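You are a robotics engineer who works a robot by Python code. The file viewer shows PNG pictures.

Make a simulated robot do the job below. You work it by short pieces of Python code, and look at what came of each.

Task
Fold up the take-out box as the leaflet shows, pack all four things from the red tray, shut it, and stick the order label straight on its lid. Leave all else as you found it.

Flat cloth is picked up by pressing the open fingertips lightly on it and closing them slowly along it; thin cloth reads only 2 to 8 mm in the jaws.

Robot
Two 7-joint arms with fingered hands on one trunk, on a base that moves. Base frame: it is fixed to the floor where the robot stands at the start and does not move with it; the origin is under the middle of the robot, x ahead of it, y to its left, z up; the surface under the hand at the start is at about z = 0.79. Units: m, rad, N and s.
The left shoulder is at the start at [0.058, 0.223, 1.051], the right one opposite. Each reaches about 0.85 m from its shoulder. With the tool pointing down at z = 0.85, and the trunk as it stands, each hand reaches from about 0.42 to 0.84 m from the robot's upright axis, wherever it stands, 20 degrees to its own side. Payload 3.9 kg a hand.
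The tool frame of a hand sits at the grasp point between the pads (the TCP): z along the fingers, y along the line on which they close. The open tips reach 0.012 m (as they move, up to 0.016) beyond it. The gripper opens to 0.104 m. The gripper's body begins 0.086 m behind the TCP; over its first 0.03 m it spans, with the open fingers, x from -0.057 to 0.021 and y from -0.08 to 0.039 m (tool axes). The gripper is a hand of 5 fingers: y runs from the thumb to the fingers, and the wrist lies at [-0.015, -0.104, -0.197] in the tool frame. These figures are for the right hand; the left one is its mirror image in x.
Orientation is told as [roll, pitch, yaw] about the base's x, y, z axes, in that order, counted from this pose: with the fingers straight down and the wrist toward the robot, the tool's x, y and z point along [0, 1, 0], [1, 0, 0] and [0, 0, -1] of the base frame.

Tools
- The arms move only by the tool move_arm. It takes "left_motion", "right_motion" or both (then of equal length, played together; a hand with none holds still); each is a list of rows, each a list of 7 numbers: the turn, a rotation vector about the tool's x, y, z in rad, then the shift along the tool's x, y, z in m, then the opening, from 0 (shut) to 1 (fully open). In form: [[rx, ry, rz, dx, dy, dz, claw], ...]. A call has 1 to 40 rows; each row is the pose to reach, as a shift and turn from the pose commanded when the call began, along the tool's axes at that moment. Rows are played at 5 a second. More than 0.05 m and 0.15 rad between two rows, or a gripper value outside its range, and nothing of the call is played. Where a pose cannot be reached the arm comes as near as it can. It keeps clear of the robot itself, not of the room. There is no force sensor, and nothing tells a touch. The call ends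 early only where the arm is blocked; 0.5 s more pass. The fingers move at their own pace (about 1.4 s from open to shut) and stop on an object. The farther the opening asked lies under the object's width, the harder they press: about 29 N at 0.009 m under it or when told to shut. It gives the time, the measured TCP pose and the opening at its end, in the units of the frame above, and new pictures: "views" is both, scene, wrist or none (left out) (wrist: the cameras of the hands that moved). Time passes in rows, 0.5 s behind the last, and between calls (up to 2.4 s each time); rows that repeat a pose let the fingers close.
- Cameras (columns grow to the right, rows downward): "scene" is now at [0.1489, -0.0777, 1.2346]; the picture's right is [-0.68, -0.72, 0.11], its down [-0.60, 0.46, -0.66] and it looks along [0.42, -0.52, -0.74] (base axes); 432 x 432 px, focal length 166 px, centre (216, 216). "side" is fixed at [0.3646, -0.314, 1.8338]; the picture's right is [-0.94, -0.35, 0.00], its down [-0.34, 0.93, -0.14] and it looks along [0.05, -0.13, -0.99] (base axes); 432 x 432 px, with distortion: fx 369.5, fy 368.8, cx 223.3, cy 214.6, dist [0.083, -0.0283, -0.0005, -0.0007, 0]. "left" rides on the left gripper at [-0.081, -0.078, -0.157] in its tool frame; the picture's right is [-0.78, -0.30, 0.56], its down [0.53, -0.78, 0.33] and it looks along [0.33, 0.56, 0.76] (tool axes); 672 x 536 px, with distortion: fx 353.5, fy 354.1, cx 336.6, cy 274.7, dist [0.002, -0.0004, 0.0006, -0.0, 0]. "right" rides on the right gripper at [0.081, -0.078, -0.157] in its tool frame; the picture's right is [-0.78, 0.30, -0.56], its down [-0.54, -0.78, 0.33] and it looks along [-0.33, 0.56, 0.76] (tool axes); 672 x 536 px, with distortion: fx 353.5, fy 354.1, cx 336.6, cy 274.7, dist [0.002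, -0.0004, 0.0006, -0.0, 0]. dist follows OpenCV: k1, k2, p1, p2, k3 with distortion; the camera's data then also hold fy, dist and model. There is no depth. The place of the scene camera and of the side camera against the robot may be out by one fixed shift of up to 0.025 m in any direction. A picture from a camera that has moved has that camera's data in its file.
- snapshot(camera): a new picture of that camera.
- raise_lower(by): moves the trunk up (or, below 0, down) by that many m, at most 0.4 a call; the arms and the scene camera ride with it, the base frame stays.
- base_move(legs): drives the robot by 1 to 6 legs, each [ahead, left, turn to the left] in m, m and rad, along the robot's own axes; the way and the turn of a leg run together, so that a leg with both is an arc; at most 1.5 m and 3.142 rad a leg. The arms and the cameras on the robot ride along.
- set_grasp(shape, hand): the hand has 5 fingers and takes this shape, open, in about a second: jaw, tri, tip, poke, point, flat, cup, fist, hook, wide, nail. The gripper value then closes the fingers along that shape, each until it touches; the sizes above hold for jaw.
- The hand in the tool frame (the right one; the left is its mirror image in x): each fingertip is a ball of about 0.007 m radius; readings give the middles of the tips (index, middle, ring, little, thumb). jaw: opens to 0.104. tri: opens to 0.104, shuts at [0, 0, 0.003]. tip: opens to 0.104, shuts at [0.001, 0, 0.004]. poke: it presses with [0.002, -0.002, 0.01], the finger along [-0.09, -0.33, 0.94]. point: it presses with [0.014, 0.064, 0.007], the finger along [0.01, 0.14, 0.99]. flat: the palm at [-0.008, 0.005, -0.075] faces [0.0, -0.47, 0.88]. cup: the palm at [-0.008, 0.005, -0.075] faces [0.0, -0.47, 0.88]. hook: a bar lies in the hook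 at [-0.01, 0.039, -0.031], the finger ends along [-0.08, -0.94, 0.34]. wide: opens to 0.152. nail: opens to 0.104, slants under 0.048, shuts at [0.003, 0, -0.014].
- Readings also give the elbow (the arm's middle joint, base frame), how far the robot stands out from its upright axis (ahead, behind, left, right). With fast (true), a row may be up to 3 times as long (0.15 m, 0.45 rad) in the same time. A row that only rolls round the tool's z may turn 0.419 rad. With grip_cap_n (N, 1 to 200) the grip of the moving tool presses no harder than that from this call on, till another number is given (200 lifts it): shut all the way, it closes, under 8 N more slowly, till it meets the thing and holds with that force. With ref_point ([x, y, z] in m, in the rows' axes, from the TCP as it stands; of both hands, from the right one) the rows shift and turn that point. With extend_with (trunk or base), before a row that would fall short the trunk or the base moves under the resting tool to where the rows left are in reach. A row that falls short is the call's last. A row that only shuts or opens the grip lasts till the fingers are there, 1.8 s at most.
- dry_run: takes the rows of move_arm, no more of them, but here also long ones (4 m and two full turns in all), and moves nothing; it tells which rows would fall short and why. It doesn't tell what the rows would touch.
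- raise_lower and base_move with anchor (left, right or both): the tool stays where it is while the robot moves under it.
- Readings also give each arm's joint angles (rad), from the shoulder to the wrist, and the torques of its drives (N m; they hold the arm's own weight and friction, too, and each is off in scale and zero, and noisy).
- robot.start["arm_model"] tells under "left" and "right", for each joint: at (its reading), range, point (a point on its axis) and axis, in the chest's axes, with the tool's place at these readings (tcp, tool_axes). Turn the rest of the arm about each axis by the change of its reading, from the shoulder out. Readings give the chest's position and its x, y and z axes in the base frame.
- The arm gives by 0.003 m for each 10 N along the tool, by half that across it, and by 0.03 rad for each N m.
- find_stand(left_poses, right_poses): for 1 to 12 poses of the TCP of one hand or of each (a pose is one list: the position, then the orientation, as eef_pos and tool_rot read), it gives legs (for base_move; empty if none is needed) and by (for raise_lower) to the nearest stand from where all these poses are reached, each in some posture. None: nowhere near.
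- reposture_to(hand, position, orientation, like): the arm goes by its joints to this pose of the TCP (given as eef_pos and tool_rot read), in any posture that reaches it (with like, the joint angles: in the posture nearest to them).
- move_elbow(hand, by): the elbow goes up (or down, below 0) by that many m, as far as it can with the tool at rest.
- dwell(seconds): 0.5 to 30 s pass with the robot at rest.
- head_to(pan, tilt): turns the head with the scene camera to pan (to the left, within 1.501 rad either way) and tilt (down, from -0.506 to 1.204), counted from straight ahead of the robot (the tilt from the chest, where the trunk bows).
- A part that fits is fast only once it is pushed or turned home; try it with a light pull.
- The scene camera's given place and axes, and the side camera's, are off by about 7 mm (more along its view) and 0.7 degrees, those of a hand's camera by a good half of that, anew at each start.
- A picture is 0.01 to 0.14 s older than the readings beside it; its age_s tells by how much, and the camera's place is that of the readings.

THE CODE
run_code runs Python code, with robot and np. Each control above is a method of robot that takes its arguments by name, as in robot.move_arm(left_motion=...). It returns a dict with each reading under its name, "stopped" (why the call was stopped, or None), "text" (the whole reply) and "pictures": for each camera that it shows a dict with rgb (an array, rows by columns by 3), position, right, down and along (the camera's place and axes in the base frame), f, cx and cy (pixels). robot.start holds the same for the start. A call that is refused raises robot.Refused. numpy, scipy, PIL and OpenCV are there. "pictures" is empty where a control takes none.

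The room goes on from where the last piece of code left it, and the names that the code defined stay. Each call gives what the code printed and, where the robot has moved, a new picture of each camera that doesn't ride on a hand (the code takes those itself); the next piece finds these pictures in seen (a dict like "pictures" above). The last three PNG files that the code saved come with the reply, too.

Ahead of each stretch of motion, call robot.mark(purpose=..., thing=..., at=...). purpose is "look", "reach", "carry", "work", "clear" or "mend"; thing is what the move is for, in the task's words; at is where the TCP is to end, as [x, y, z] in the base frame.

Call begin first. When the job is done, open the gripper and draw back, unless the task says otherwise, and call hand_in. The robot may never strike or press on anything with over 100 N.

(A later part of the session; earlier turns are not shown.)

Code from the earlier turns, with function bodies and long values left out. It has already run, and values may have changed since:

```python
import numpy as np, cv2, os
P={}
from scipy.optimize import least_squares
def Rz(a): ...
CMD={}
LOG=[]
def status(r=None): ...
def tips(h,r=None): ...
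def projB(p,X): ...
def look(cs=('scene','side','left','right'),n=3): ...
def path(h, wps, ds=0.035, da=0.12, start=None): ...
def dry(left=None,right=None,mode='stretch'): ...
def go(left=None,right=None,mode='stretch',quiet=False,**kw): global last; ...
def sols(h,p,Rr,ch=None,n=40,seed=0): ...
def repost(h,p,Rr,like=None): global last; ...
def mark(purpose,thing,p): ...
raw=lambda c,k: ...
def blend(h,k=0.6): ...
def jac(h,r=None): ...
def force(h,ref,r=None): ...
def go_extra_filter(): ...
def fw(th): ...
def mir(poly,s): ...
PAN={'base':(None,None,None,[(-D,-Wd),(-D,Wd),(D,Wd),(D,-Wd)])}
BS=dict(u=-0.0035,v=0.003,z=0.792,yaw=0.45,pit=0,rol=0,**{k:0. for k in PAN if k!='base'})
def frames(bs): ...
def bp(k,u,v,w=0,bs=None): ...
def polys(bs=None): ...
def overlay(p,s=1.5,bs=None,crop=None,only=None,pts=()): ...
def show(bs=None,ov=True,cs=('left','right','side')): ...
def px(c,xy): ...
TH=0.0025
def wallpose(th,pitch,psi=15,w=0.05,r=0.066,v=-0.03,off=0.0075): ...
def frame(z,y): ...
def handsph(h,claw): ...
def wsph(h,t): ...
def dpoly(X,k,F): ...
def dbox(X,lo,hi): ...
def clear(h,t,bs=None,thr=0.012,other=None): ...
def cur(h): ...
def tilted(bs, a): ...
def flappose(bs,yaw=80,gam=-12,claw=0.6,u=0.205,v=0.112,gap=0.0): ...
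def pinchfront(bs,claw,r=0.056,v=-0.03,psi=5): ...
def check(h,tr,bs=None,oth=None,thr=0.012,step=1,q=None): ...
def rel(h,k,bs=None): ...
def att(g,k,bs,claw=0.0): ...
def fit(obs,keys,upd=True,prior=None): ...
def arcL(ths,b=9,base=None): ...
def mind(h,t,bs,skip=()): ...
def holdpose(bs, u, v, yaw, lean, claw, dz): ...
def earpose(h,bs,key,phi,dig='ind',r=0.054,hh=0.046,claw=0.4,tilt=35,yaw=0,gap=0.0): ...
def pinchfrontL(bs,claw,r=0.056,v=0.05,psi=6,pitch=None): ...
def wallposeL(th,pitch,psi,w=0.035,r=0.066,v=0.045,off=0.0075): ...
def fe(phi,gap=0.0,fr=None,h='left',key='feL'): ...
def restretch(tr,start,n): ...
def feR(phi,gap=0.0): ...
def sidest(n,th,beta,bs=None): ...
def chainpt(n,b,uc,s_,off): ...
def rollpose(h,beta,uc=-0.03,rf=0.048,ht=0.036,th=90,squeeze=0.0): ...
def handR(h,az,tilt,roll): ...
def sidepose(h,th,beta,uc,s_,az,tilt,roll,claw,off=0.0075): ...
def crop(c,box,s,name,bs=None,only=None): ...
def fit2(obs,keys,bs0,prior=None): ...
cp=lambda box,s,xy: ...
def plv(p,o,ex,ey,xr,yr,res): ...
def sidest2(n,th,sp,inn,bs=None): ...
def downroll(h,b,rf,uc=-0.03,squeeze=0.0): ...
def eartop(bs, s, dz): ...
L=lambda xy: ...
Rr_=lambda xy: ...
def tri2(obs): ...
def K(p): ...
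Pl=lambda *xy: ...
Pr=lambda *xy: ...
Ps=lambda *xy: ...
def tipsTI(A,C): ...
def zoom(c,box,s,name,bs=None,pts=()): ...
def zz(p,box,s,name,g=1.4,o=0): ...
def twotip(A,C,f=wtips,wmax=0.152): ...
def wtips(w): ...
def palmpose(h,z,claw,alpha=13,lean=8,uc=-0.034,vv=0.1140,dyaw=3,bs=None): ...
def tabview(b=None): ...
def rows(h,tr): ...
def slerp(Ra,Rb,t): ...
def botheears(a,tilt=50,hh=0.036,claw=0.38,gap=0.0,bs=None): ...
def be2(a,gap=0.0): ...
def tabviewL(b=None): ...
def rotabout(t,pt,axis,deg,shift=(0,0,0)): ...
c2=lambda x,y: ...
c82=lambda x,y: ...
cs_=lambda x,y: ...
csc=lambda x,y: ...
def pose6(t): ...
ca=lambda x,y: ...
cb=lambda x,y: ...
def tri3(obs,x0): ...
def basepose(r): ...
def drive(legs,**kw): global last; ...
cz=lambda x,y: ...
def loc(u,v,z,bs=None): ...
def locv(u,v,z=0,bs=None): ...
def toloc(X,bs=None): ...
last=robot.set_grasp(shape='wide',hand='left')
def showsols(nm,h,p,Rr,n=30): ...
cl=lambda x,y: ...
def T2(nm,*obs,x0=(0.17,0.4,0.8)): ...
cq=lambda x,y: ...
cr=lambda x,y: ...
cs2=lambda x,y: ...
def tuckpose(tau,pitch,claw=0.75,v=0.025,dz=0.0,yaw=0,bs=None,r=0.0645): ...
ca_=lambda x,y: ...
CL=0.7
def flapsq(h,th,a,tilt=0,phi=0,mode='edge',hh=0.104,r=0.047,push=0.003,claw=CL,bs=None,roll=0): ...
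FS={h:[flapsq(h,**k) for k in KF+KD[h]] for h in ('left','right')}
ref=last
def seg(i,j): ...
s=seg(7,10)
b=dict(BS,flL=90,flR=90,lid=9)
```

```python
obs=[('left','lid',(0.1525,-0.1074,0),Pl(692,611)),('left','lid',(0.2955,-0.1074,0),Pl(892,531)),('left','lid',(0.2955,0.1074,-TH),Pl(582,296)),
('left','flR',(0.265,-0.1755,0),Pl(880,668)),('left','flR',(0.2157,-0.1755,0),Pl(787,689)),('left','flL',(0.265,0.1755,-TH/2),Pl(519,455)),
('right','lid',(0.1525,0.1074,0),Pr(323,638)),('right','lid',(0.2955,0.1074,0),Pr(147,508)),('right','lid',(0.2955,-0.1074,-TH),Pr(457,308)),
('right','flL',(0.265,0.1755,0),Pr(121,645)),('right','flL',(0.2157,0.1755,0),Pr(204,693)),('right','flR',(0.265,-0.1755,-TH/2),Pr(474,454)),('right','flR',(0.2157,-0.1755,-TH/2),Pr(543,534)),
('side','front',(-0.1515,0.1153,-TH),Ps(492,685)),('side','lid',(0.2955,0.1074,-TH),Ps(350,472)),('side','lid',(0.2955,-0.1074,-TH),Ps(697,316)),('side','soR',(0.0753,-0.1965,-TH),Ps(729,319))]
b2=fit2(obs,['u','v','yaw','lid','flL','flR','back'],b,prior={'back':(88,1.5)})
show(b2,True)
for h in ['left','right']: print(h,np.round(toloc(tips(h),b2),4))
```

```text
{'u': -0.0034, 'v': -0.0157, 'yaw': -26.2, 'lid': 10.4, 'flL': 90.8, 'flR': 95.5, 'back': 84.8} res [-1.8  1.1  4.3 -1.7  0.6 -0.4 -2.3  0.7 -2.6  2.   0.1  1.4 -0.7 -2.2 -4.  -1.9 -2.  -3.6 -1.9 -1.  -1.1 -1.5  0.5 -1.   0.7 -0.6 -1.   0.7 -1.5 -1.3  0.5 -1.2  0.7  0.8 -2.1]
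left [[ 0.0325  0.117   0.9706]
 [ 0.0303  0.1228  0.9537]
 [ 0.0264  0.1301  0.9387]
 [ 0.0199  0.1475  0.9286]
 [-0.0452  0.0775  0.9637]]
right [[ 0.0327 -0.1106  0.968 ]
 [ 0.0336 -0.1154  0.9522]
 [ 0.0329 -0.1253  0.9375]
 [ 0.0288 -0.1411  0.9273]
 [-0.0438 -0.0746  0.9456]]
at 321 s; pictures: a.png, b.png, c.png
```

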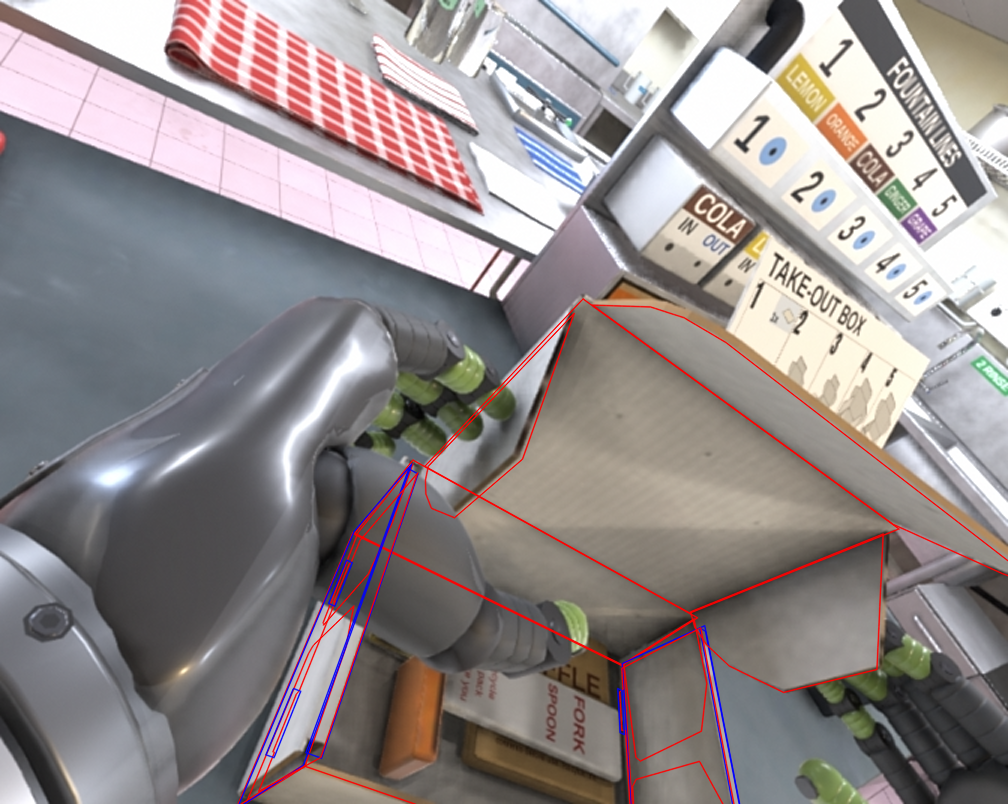

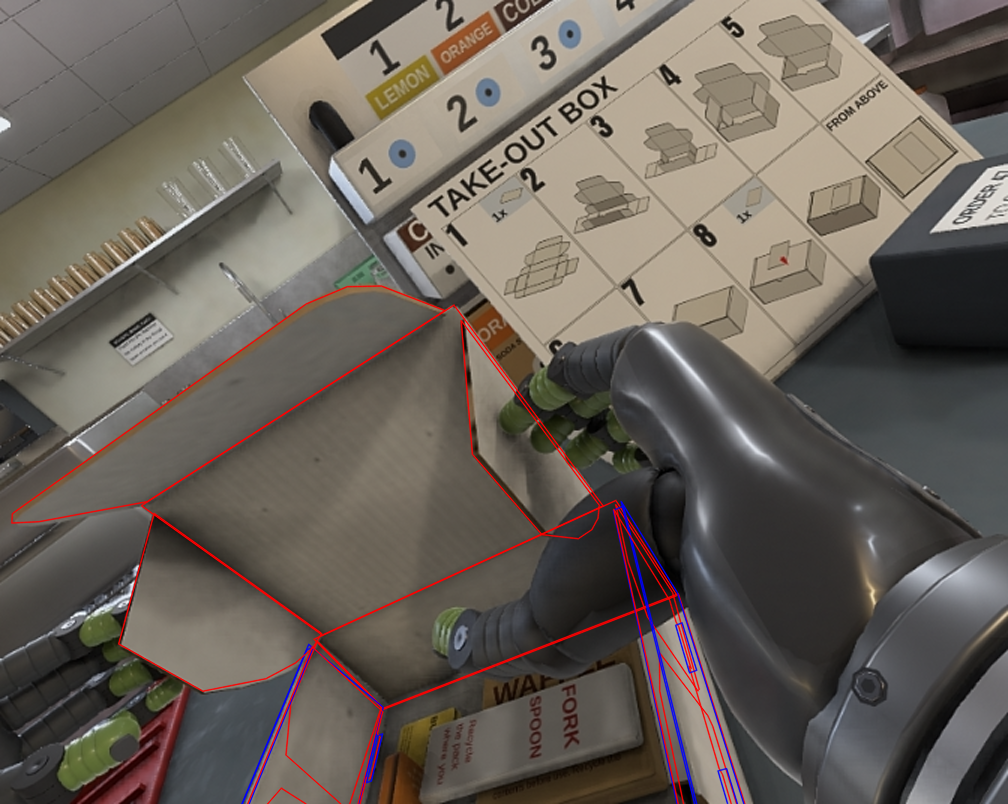

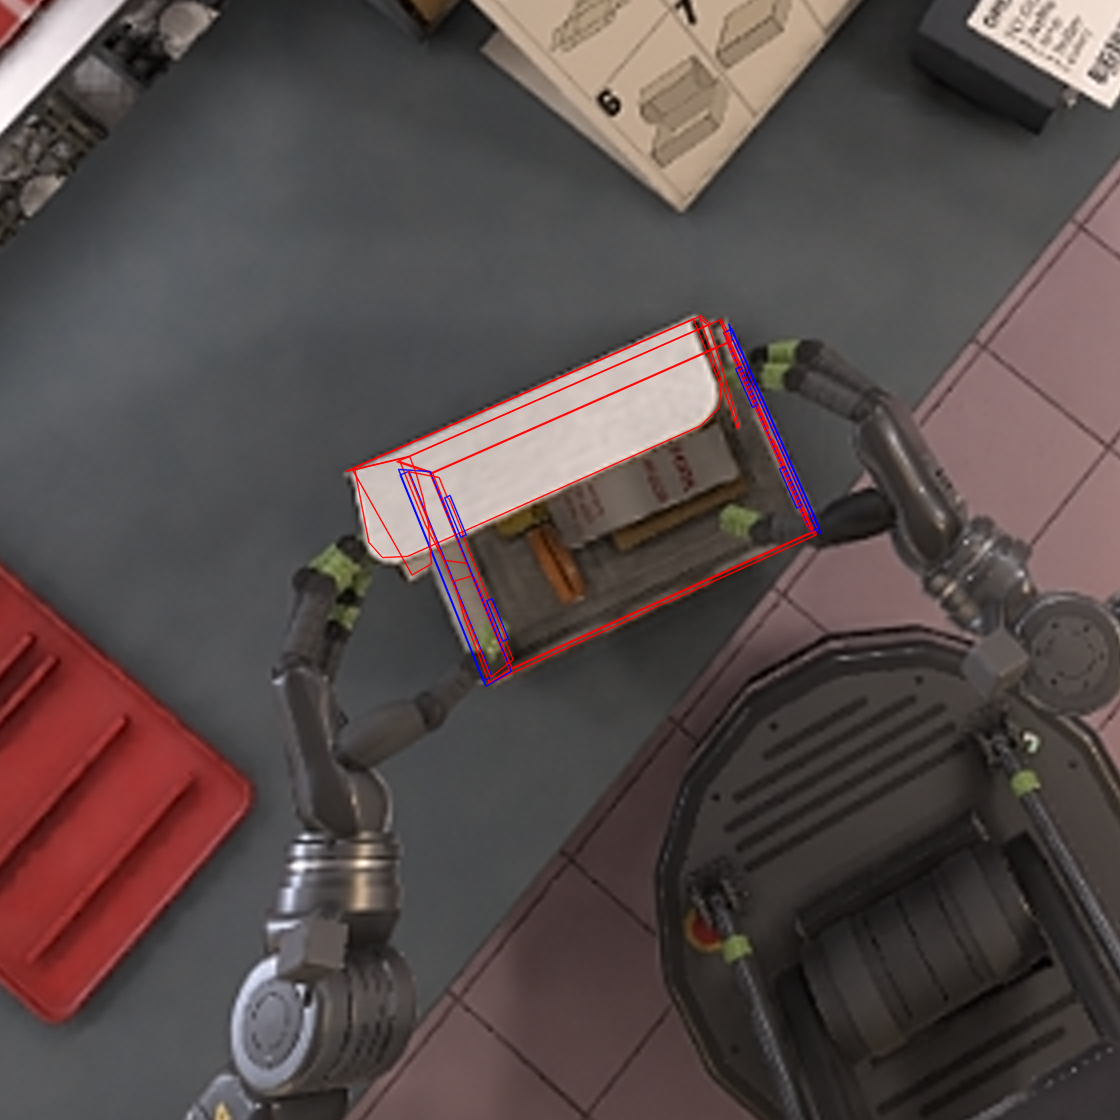

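```python
obs2=obs+[('left','base',(0.072,-0.110,0),Pl(620,657)),('right','base',(0.072,0.110,0),Pr(388,700)),('left','soL',(-0.0753,0.1965,-TH),Pl(238,795))]
b3=fit2(obs2,['u','v','yaw','lid','flL','flR','back','pit','z'],b2,prior={'back':(88,1.5)})
print(bp('lid',0.1525,0,-0.0005,b3),toloc(bp('lid',0.1525,0,-0.0005,b3),b3),toloc(bp('base',-0.074,0,-TH,b3),b3),toloc(bp('base',0.074,0,-TH,b3),b3))
for h in ['left','right']:
    Rl,tl=frames(b3)['lid']; print(h,np.round((tips(h)-tl)@Rl-[0.1525,0,0],4), last[h+'_fingertips'])
```

```text
{'u': 0.0083, 'v': -0.0193, 'yaw': -26.7, 'lid': 0.8, 'flL': 92.2, 'flR': 93.9, 'back': 78.9, 'pit': -14.3, 'z': 0.7723} res [-3.5  3.6  1.4 -1.7 -2.6 -1.4 -2.2  1.6 -2.3  4.2 -0.2 -0.4 -0.9 -0.3 -2.2 -1.6 -2.5 -0.8 -0.7 -2.5 -0.9 -1.8  0.3 -0.   0.8  1.6  2.   0.4 -2.2 -1.9 -0.  -0.9  2.   4.9 -4.9 -2.3  2.3 -2.3  6.3
  2.3 -6.1]
[ 0.06848598 -0.04958932  0.868559  ] [0.06736237 0.         0.868559  ] [-0.07107575  0.          0.75159574] [ 0.072314   -0.          0.78824789]
left [[0.1051 0.1152 0.0402]
 [0.0885 0.121  0.0436]
 [0.0738 0.1283 0.0486]
 [0.0642 0.1456 0.0559]
 [0.1037 0.075  0.1178]] [[-0.007, 0.0432, 0.004], [0.0109, 0.0441, 0.0034], [0.0278, 0.0442, 0.0002], [0.0431, 0.0468, -0.0142], [0.0004, -0.0439, 0.0039]]
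right [[ 0.1025 -0.1124  0.0381]
 [ 0.0865 -0.1171  0.0383]
 [ 0.072  -0.127   0.0399]
 [ 0.062  -0.1429  0.0446]
 [ 0.0855 -0.077   0.1163]] [[0.0053, 0.0429, 0.0041], [-0.0113, 0.0426, 0.0044], [-0.0282, 0.0434, -0.0007], [-0.0426, 0.0448, -0.0135], [-0.0001, -0.0444, 0.0031]]
at 321 s; pictures: none, as the robot has not moved
```

```python
def fit3(obs,keys,bs0,prior=None):
    def mk(x):
        bs=dict(bs0,**dict(zip(keys,x))); bs['z']=0.7922+0.076*abs(np.sin(np.radians(bs['pit']))); return bs
    def rs(x):
        bs=mk(x); F=frames(bs)
        r=[projB(P[c],F[k][0]@np.array(X)+F[k][1])[0]-np.array(xy) for c,k,X,xy in obs]
        if prior: r.append([(bs[k]-m)/s for k,(m,s) in prior.items()])
        return np.concatenate(r)
    s=least_squares(rs,[bs0[k] if k!='pit' else -0.5 for k in keys],x_scale=[0.001 if k in 'uvz' else 1 for k in keys])
    print({k:float(round(x,4 if k in 'uvz' else 1)) for k,x in zip(keys,s.x)},'res',np.round(s.fun,1))
    return {k:float(v) for k,v in mk(s.x).items()}
b3=fit3(obs2[:-1],['u','v','yaw','lid','flL','flR','back','pit'],b2,prior={'back':(87,1.0)})
for h in ['left','right']:
    Rl,tl=frames(b3)['lid']; print(h,np.round((tips(h)-tl)@Rl-[0.1525,0,0],4))
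print(toloc(bp('lid',0.1525,0,-0.0005,b3),b3))
show(b3,True)
```

```text
{'u': 0.0009, 'v': -0.018, 'yaw': -26.2, 'lid': 6.7, 'flL': 90.7, 'flR': 95.6, 'back': 88.4, 'pit': 0.0} res [-1.7  1.3  4.4 -1.6  0.8 -0.3 -2.2  0.7 -2.5  2.   0.2  1.4 -0.7 -2.2 -3.9 -2.  -1.9 -3.8 -2.  -1.1 -1.2 -1.5  0.4 -1.1  0.6 -0.5 -1.6 -1.1 -1.4 -1.3  0.6 -1.2  0.1 -0.9 -2.6  0.9  1.   1.4  1.4]
left [[0.1043 0.1171 0.0389]
 [0.0877 0.1229 0.0425]
 [0.0731 0.1302 0.0477]
 [0.0636 0.1477 0.0551]
 [0.1043 0.0776 0.1169]]
right [[ 0.1018 -0.1105  0.0389]
 [ 0.0859 -0.1152  0.0394]
 [ 0.0714 -0.1251  0.0414]
 [ 0.0615 -0.141   0.0464]
 [ 0.0862 -0.0744  0.1171]]
[ 0.07613409 -0.          0.87017099]
at 321 s; pictures: a.png, b.png, c.png
```

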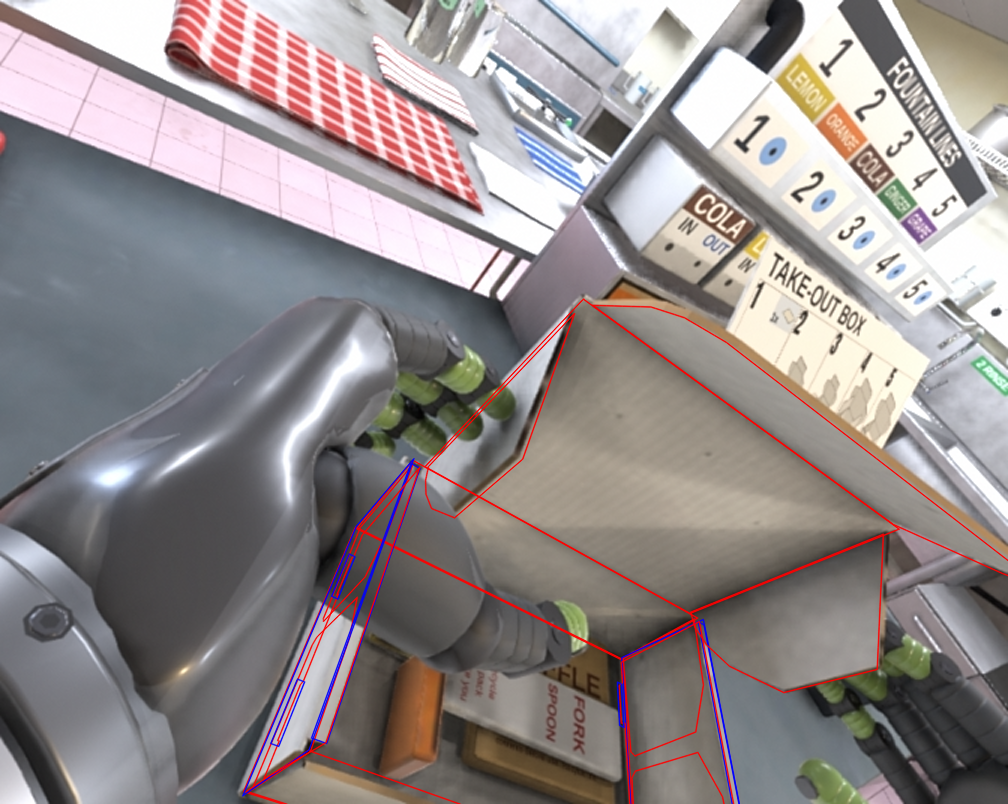

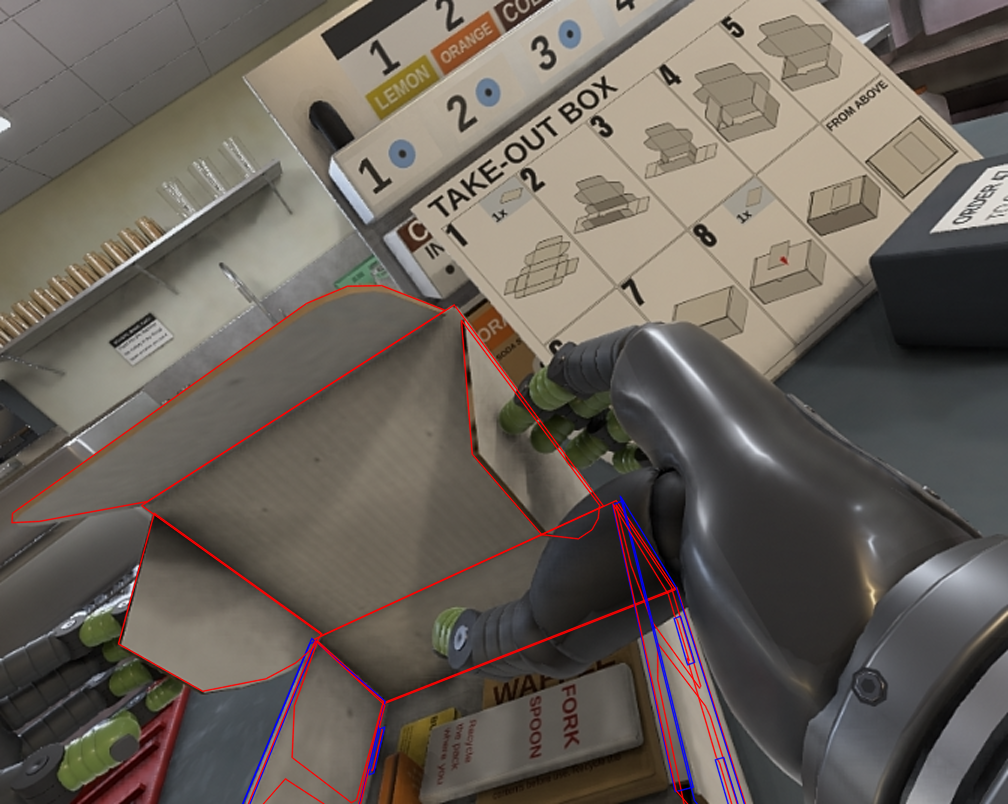

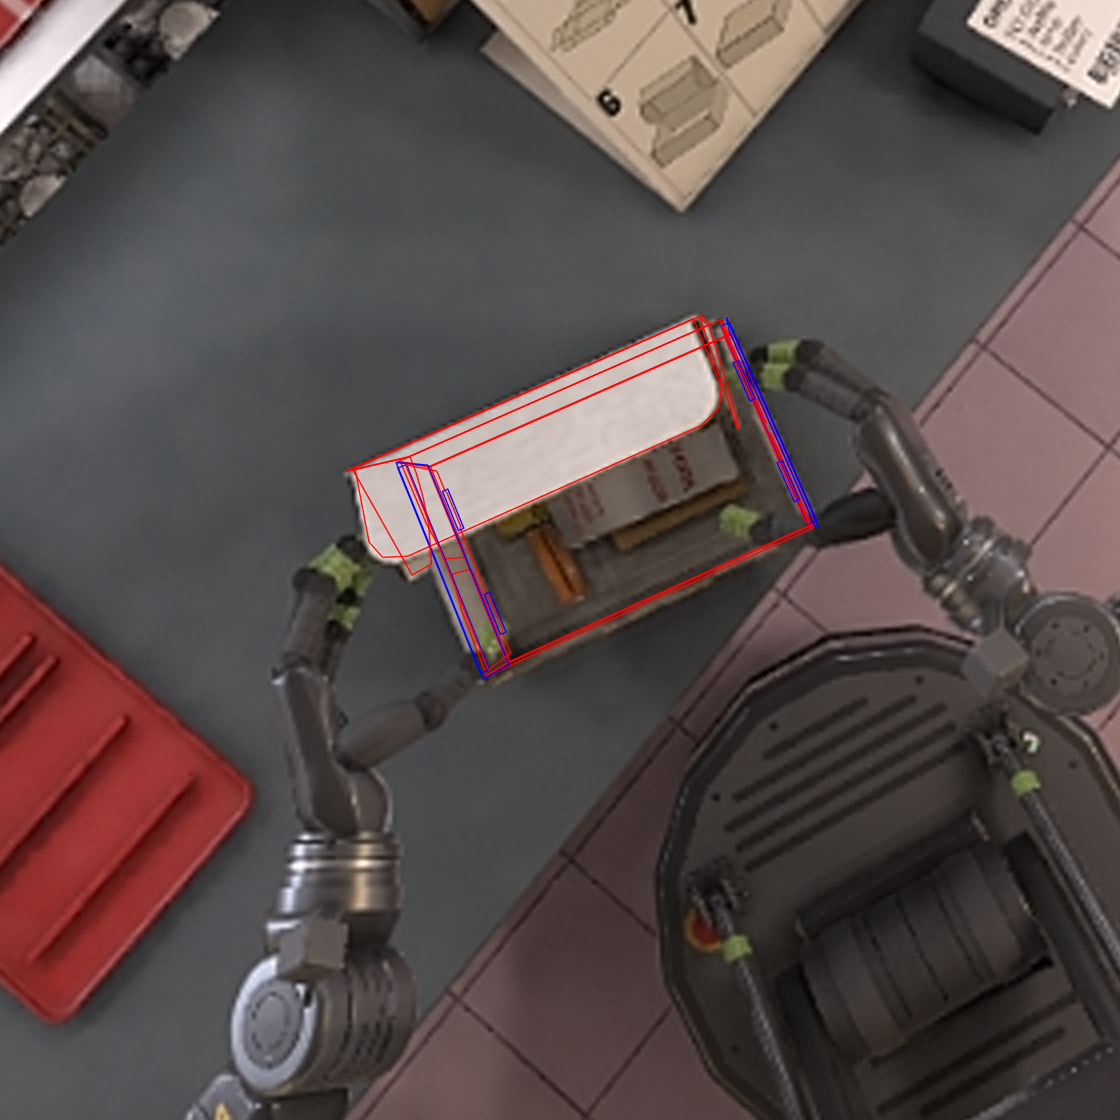

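```python
BS=dict(b3)
TI={'left':np.array([-0.006,0.0434,0.0035]),'right':np.array([0.006,0.0434,0.0035])}
Rl,tl=frames(BS)['lid']
TL={h:(CMD[h][0]+CMD[h][1]@TI[h]-tl)@Rl for h in TI}; print(TL)
phis=[13,23,34,45,54]
LA={h:[] for h in TI}
for i,ph in enumerate(phis):
    b=dict(BS,lid=90+ph-BS['back'],flL=93,flR=94)
    Rl,tl=frames(b)['lid']
    for h in TI:
        Rr=FS[h][10+i][0][1]; t=TL[h]+([0,-0.002,0] if h=='left' else [0,0,0])
        LA[h].append(((tl+Rl@t-Rr@TI[h],Rr,CL),b))
for h in TI:
    print(h); check(h,[a for a,b in LA[h]],[b for a,b in LA[h]],[a for a,b in LA['left' if h=='right' else 'right']],thr=0.01)
    for a,b in LA[h]: print('   ',np.round(toloc(a[0]),3),'z',np.round(a[1][:,2]@Rz(BS['yaw']),2),'y',np.round(a[1][:,1]@Rz(BS['yaw']),2))
def seg2(i,j): return {h:path(h,[(*a,2) for a,b in LA[h][i:j]]) for h in LA}
s=seg2(0,5); dry(s['left'],s['right'])
```

```text
{'left': array([0.25527109, 0.11514351, 0.03914089]), 'right': array([ 0.25511482, -0.10855805,  0.03738797])}
left
  0 [0.022 0.09  0.958]  flL:indT 0,midT 7
  1 [0.012 0.104 0.946]  flL:indT 0,midT 9
  2 [0.002 0.115 0.931]  flL:indT 0,ind2 9
  3 [-0.006  0.121  0.914]  flL:indT 0,ind2 7
  4 [-0.011  0.123  0.898]  flL:indT 0,ind2 6
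  q end [ 1.16  1.18 -1.43  2.23  0.87 -0.64  1.38]
    [-0.029  0.106  0.958] z [ 0.25 -0.86 -0.44] y [0.96 0.28 0.  ]
    [-0.044  0.114  0.946] z [ 0.09 -0.82 -0.56] y [0.99 0.11 0.  ]
    [-0.058  0.119  0.931] z [ 0.01 -0.74 -0.67] y [1.   0.01 0.  ]
    [-0.068  0.121  0.914] z [-0.02 -0.66 -0.75] y [ 1.   -0.03  0.  ]
    [-0.074  0.121  0.898] z [-0.02 -0.59 -0.81] y [ 1.   -0.03  0.  ]
right
  0 [-0.066 -0.104  0.94 ]  flR:indT -4,midT 2,ind2 8
  1 [-0.079 -0.11   0.921]  flR:indT -4,midT 3,ind2 6
  2 [-0.087 -0.115  0.901]  soR:thT 8; flR:indT -4,midT 2,ind2 5
  3 [-0.09  -0.121  0.881]  flR:indT -4,midT 0,ind2 3,mid2 8
  4 [-0.087 -0.126  0.866]  flR:indT -4,midT -2,ind2 2,ringT 4
  q end [ 1.16  1.03 -1.82  1.62  0.47  0.85  0.69]
    [-0.022 -0.106  0.94 ] z [ 0.33  0.89 -0.33] y [ 0.89 -0.18  0.41]
    [-0.031 -0.118  0.921] z [ 0.21  0.89 -0.41] y [0.8  0.08 0.6 ]
    [-0.036 -0.126  0.901] z [ 0.16  0.87 -0.47] y [0.62 0.28 0.73]
    [-0.036 -0.133  0.881] z [ 0.14  0.84 -0.53] y [0.4  0.44 0.8 ]
    [-0.032 -0.136  0.866] z [ 0.14  0.82 -0.56] y [0.18 0.53 0.83]
13 rows: every row is in reach
left fingertips at the last pose, as now bent (base frame): [[0.548, -0.166, 0.899], [0.559, -0.157, 0.888], [0.57, -0.146, 0.882], [0.587, -0.134, 0.884], [0.493, -0.098, 0.896]]
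right fingertips at the last pose, as now bent (base frame): [[0.39, -0.322, 0.9], [0.399, -0.336, 0.898], [0.406, -0.352, 0.9], [0.404, -0.371, 0.908], [0.348, -0.349, 0.828]]
at 321 s; pictures: scene, side
```

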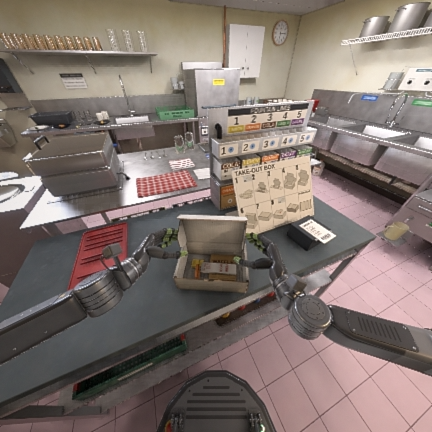

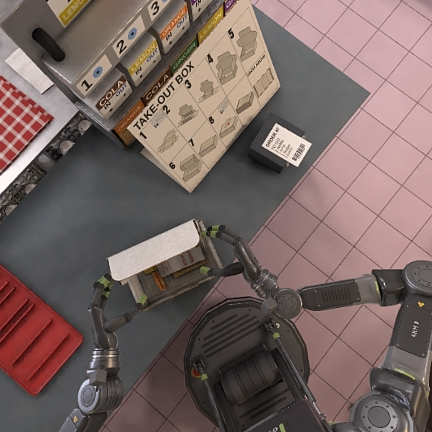

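```python
mark('work','lid of the take-out box',LA['right'][4][0][0])
ref0=last
s=seg2(0,3); go(s['left'],s['right'])
look(n=1); look(n=3)
show(LA['left'][2][1],True)
print(force('left',ref0),force('right',ref0))
```

```text
t 323.8 stopped None
left pos [0.0026 0.1131 0.9308] err [ 0.6 -1.6 -0.3] rot err [ 0.1 -0.1 -0.2] w 0.0718 elbow [-0.11  0.59  1.11] 
    q [1.281, 1.227, -1.546, 2.173, 1.033, -0.401, 1.388] tau [10.16, 1.91, 6.24, 2.32, -0.34, 0.9, -0.21]
right pos [-0.0878 -0.1172  0.9014] err [-1.  -1.8  0.4] rot err [0.3 0.  0.1] w 0.0711 elbow [-0.5  -0.37  1.05] 
    q [0.866, 1.136, -1.473, 1.894, 0.831, 0.524, 0.719] tau [10.78, 7.86, 5.6, 1.98, 0.13, 1.62, 0.03]
[ 7.8 -9.9 -4.2] [ -8.1 -10.6   9.5]
at 324 s; pictures: scene, side, a.png, b.png, c.png
```

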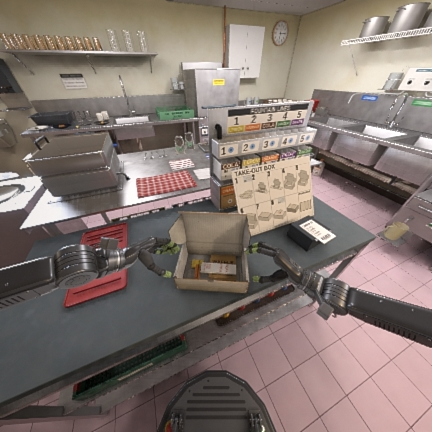

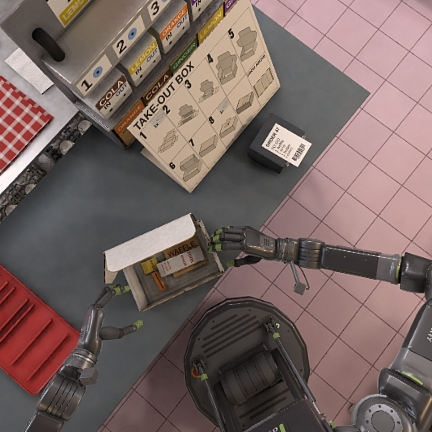

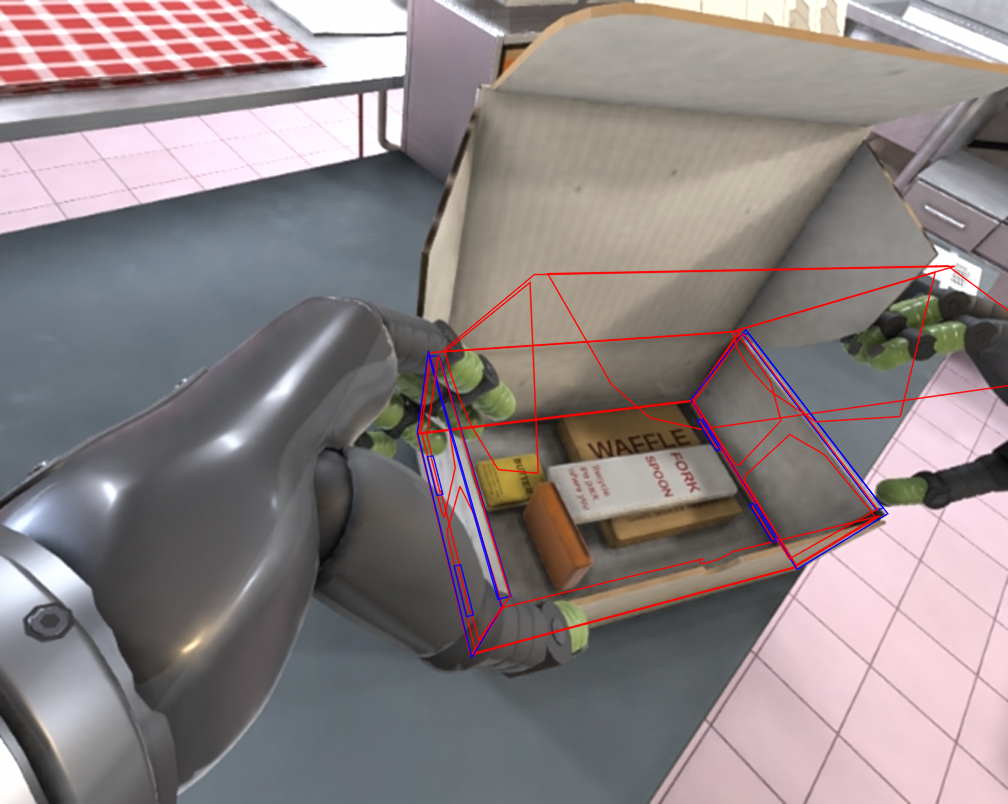

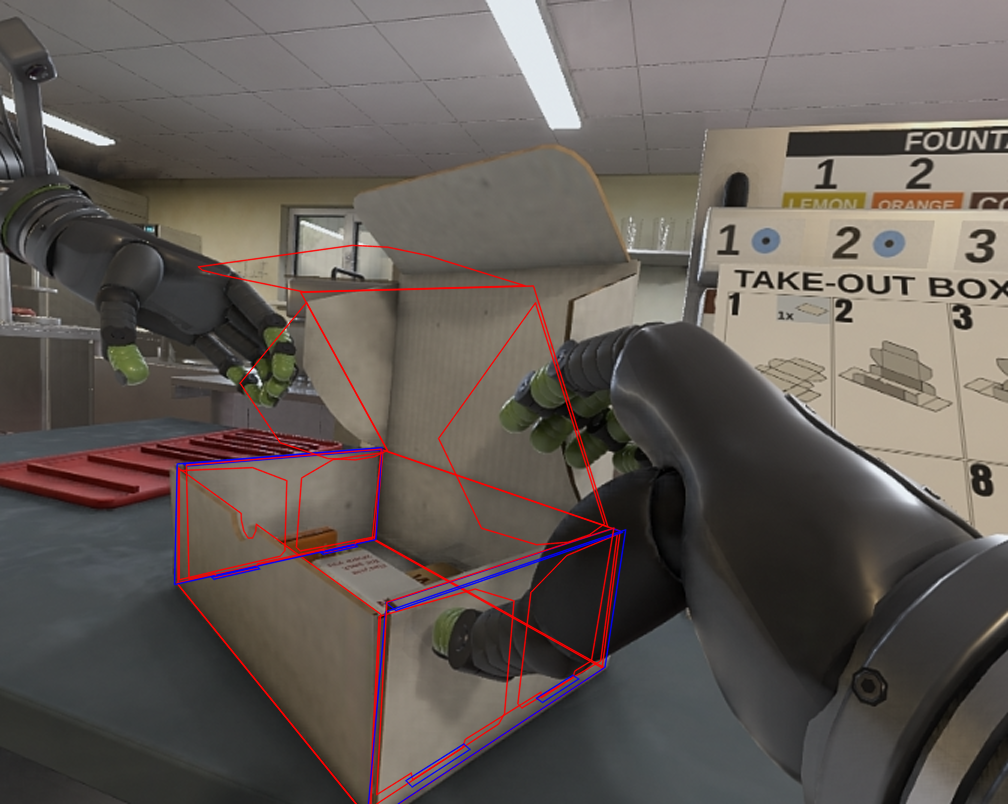

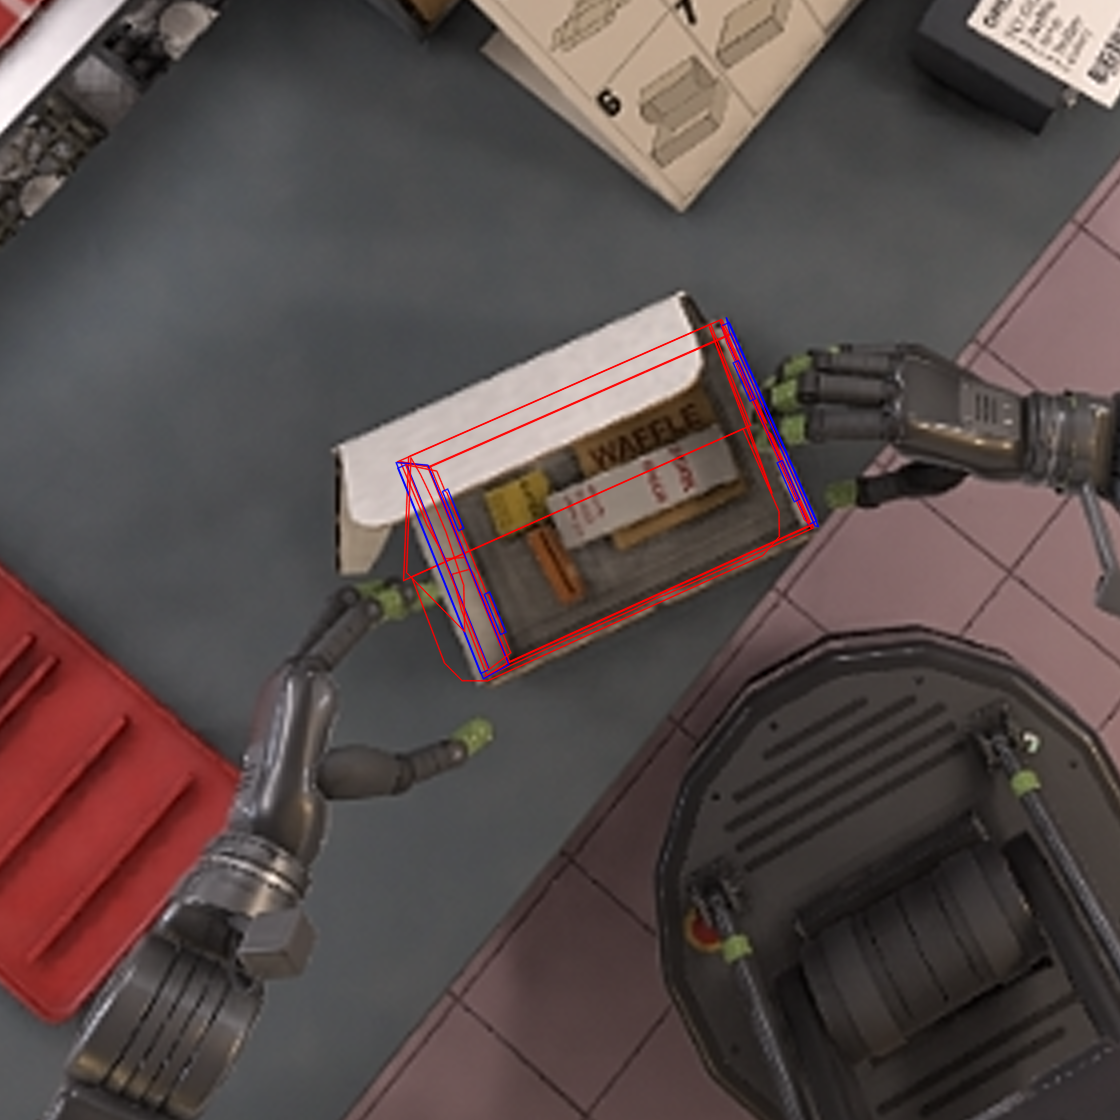

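```python
obs=[('left','lid',(0.1525,-0.1074,0),Pl(737,331)),('left','lid',(0.2955,-0.1074,0),Pl(868,128)),('left','lid',(0.2955,0.1074,0),Pl(480,88)),
('left','flR',(0.265,-0.1755,0),Pl(937,254)),('left','flL',(0.265,0.1755,-TH/2),Pl(424,255)),
('right','lid',(0.1525,0.1074,0),Pr(386,450)),('right','lid',(0.2955,-0.1074,-TH),Pr(638,261)),
('right','flL',(0.265,0.1755,0),Pr(304,293)),('right','flR',(0.265,-0.1755,-TH/2),Pr(570,302)),
('side','front',(-0.1515,0.1153,-TH),Ps(487,686)),('side','lid',(0.2955,0.1074,-TH),Ps(337,445)),('side','lid',(0.2955,-0.1074,-TH),Ps(684,292)),
('left','base',(0.072,-0.110,0),Pl(690,403)),('right','base',(0.072,0.110,0),Pr(377,541)),('right','base',(-0.076,0.118,-TH),Pr(174,584)),('right','soR',(-0.0753,-0.1965,-TH),Pr(388,603))]
b4=fit2(obs,['u','v','yaw','lid','flL','flR','back'],dict(BS,flL=60,flR=60,lid=0),prior={'back':(88,1.0)})
show(b4,True)
```

```text
{'u': 0.0026, 'v': -0.0166, 'yaw': -26.1, 'lid': -1.2, 'flL': 63.7, 'flR': 80.0, 'back': 90.2} res [-4.5  1.   3.7 -0.4 -1.6 -1.2  0.4  1.7  0.9 -2.6 -1.3  0.3 -0.2  0.8  0.6  6.  -0.  -0.8 -1.2 -1.3 -1.4  0.2  0.5 -0.4 -3.9 -0.8 -1.2 -0.3 -1.1  0.6  0.7  5.5  2.2]
at 324 s; pictures: a.png, b.png, c.png
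```

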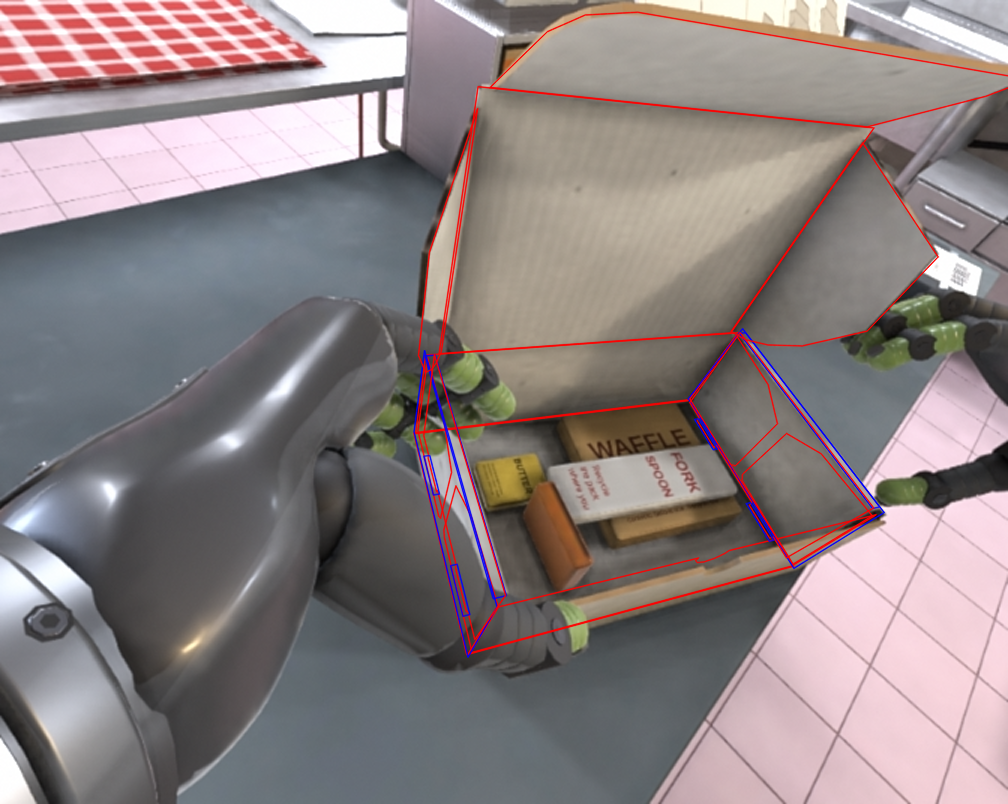

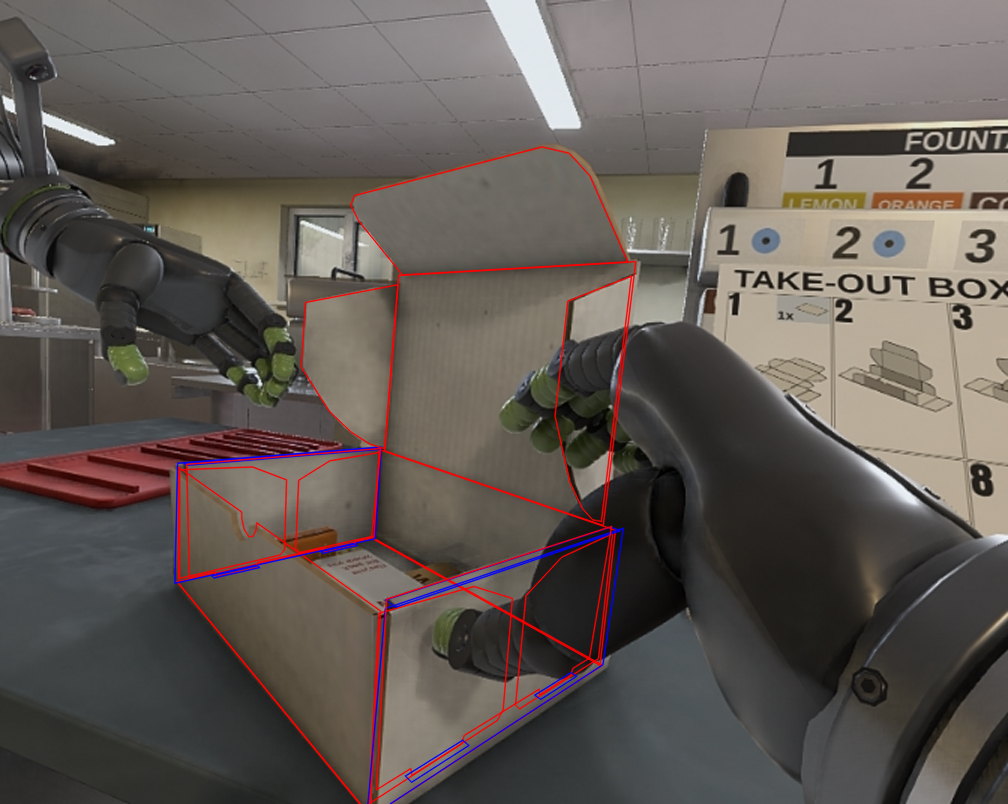

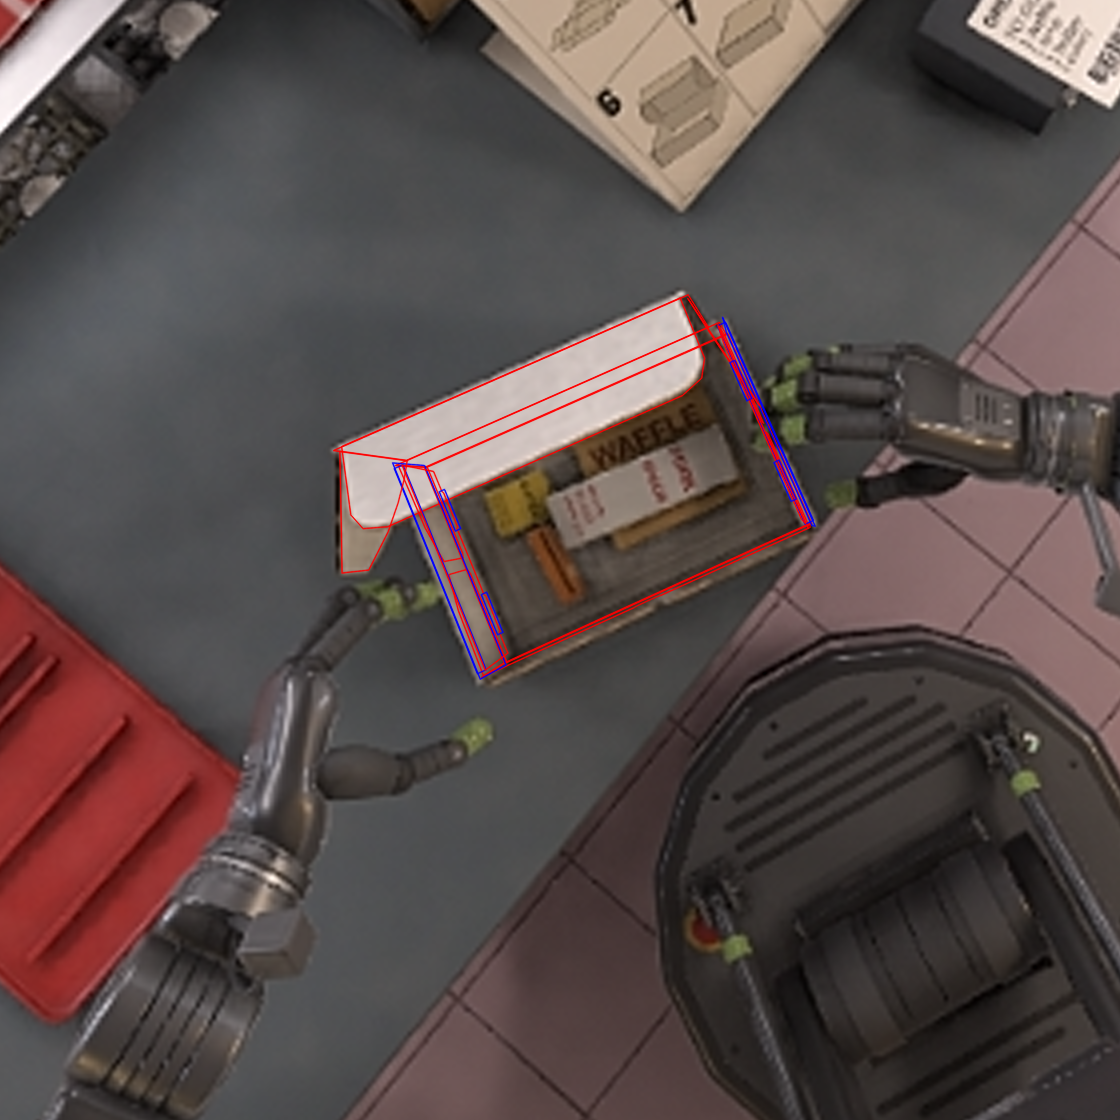

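```python
BS=dict(b4)
look(cs=('left','right','side','scene'),n=8)
zoom('left',(460,190,560,270),10,'a.png')
zoom('right',(200,260,300,340),10,'b.png')
zoom('left',(250,170,350,270),9,'c.png')
F=frames(dict(BS,soL=90,soR=90,flL=90,flR=90))
for k,X in [('inL',(0,0.2025,-TH)),('inL',(0,0.27,-TH)),('spL',(0,0.2,-TH)),('flL',(0.2,0.13,-TH)),('lid',(0.1525,0,0))]:
    print(k,np.round(toloc(F[k][0]@np.array(X)+F[k][1]),4))
print(len(LOG), type(LOG[-1]))
```

```text
inL [0.     0.1085 0.8717]
inL [0.     0.1085 0.8042]
spL [0.     0.113  0.8737]
flL [0.0511 0.1085 0.9181]
lid [ 0.0733 -0.      0.8702]
605 <class 'tuple'>
at 324 s; pictures: a.png, b.png, c.png
```

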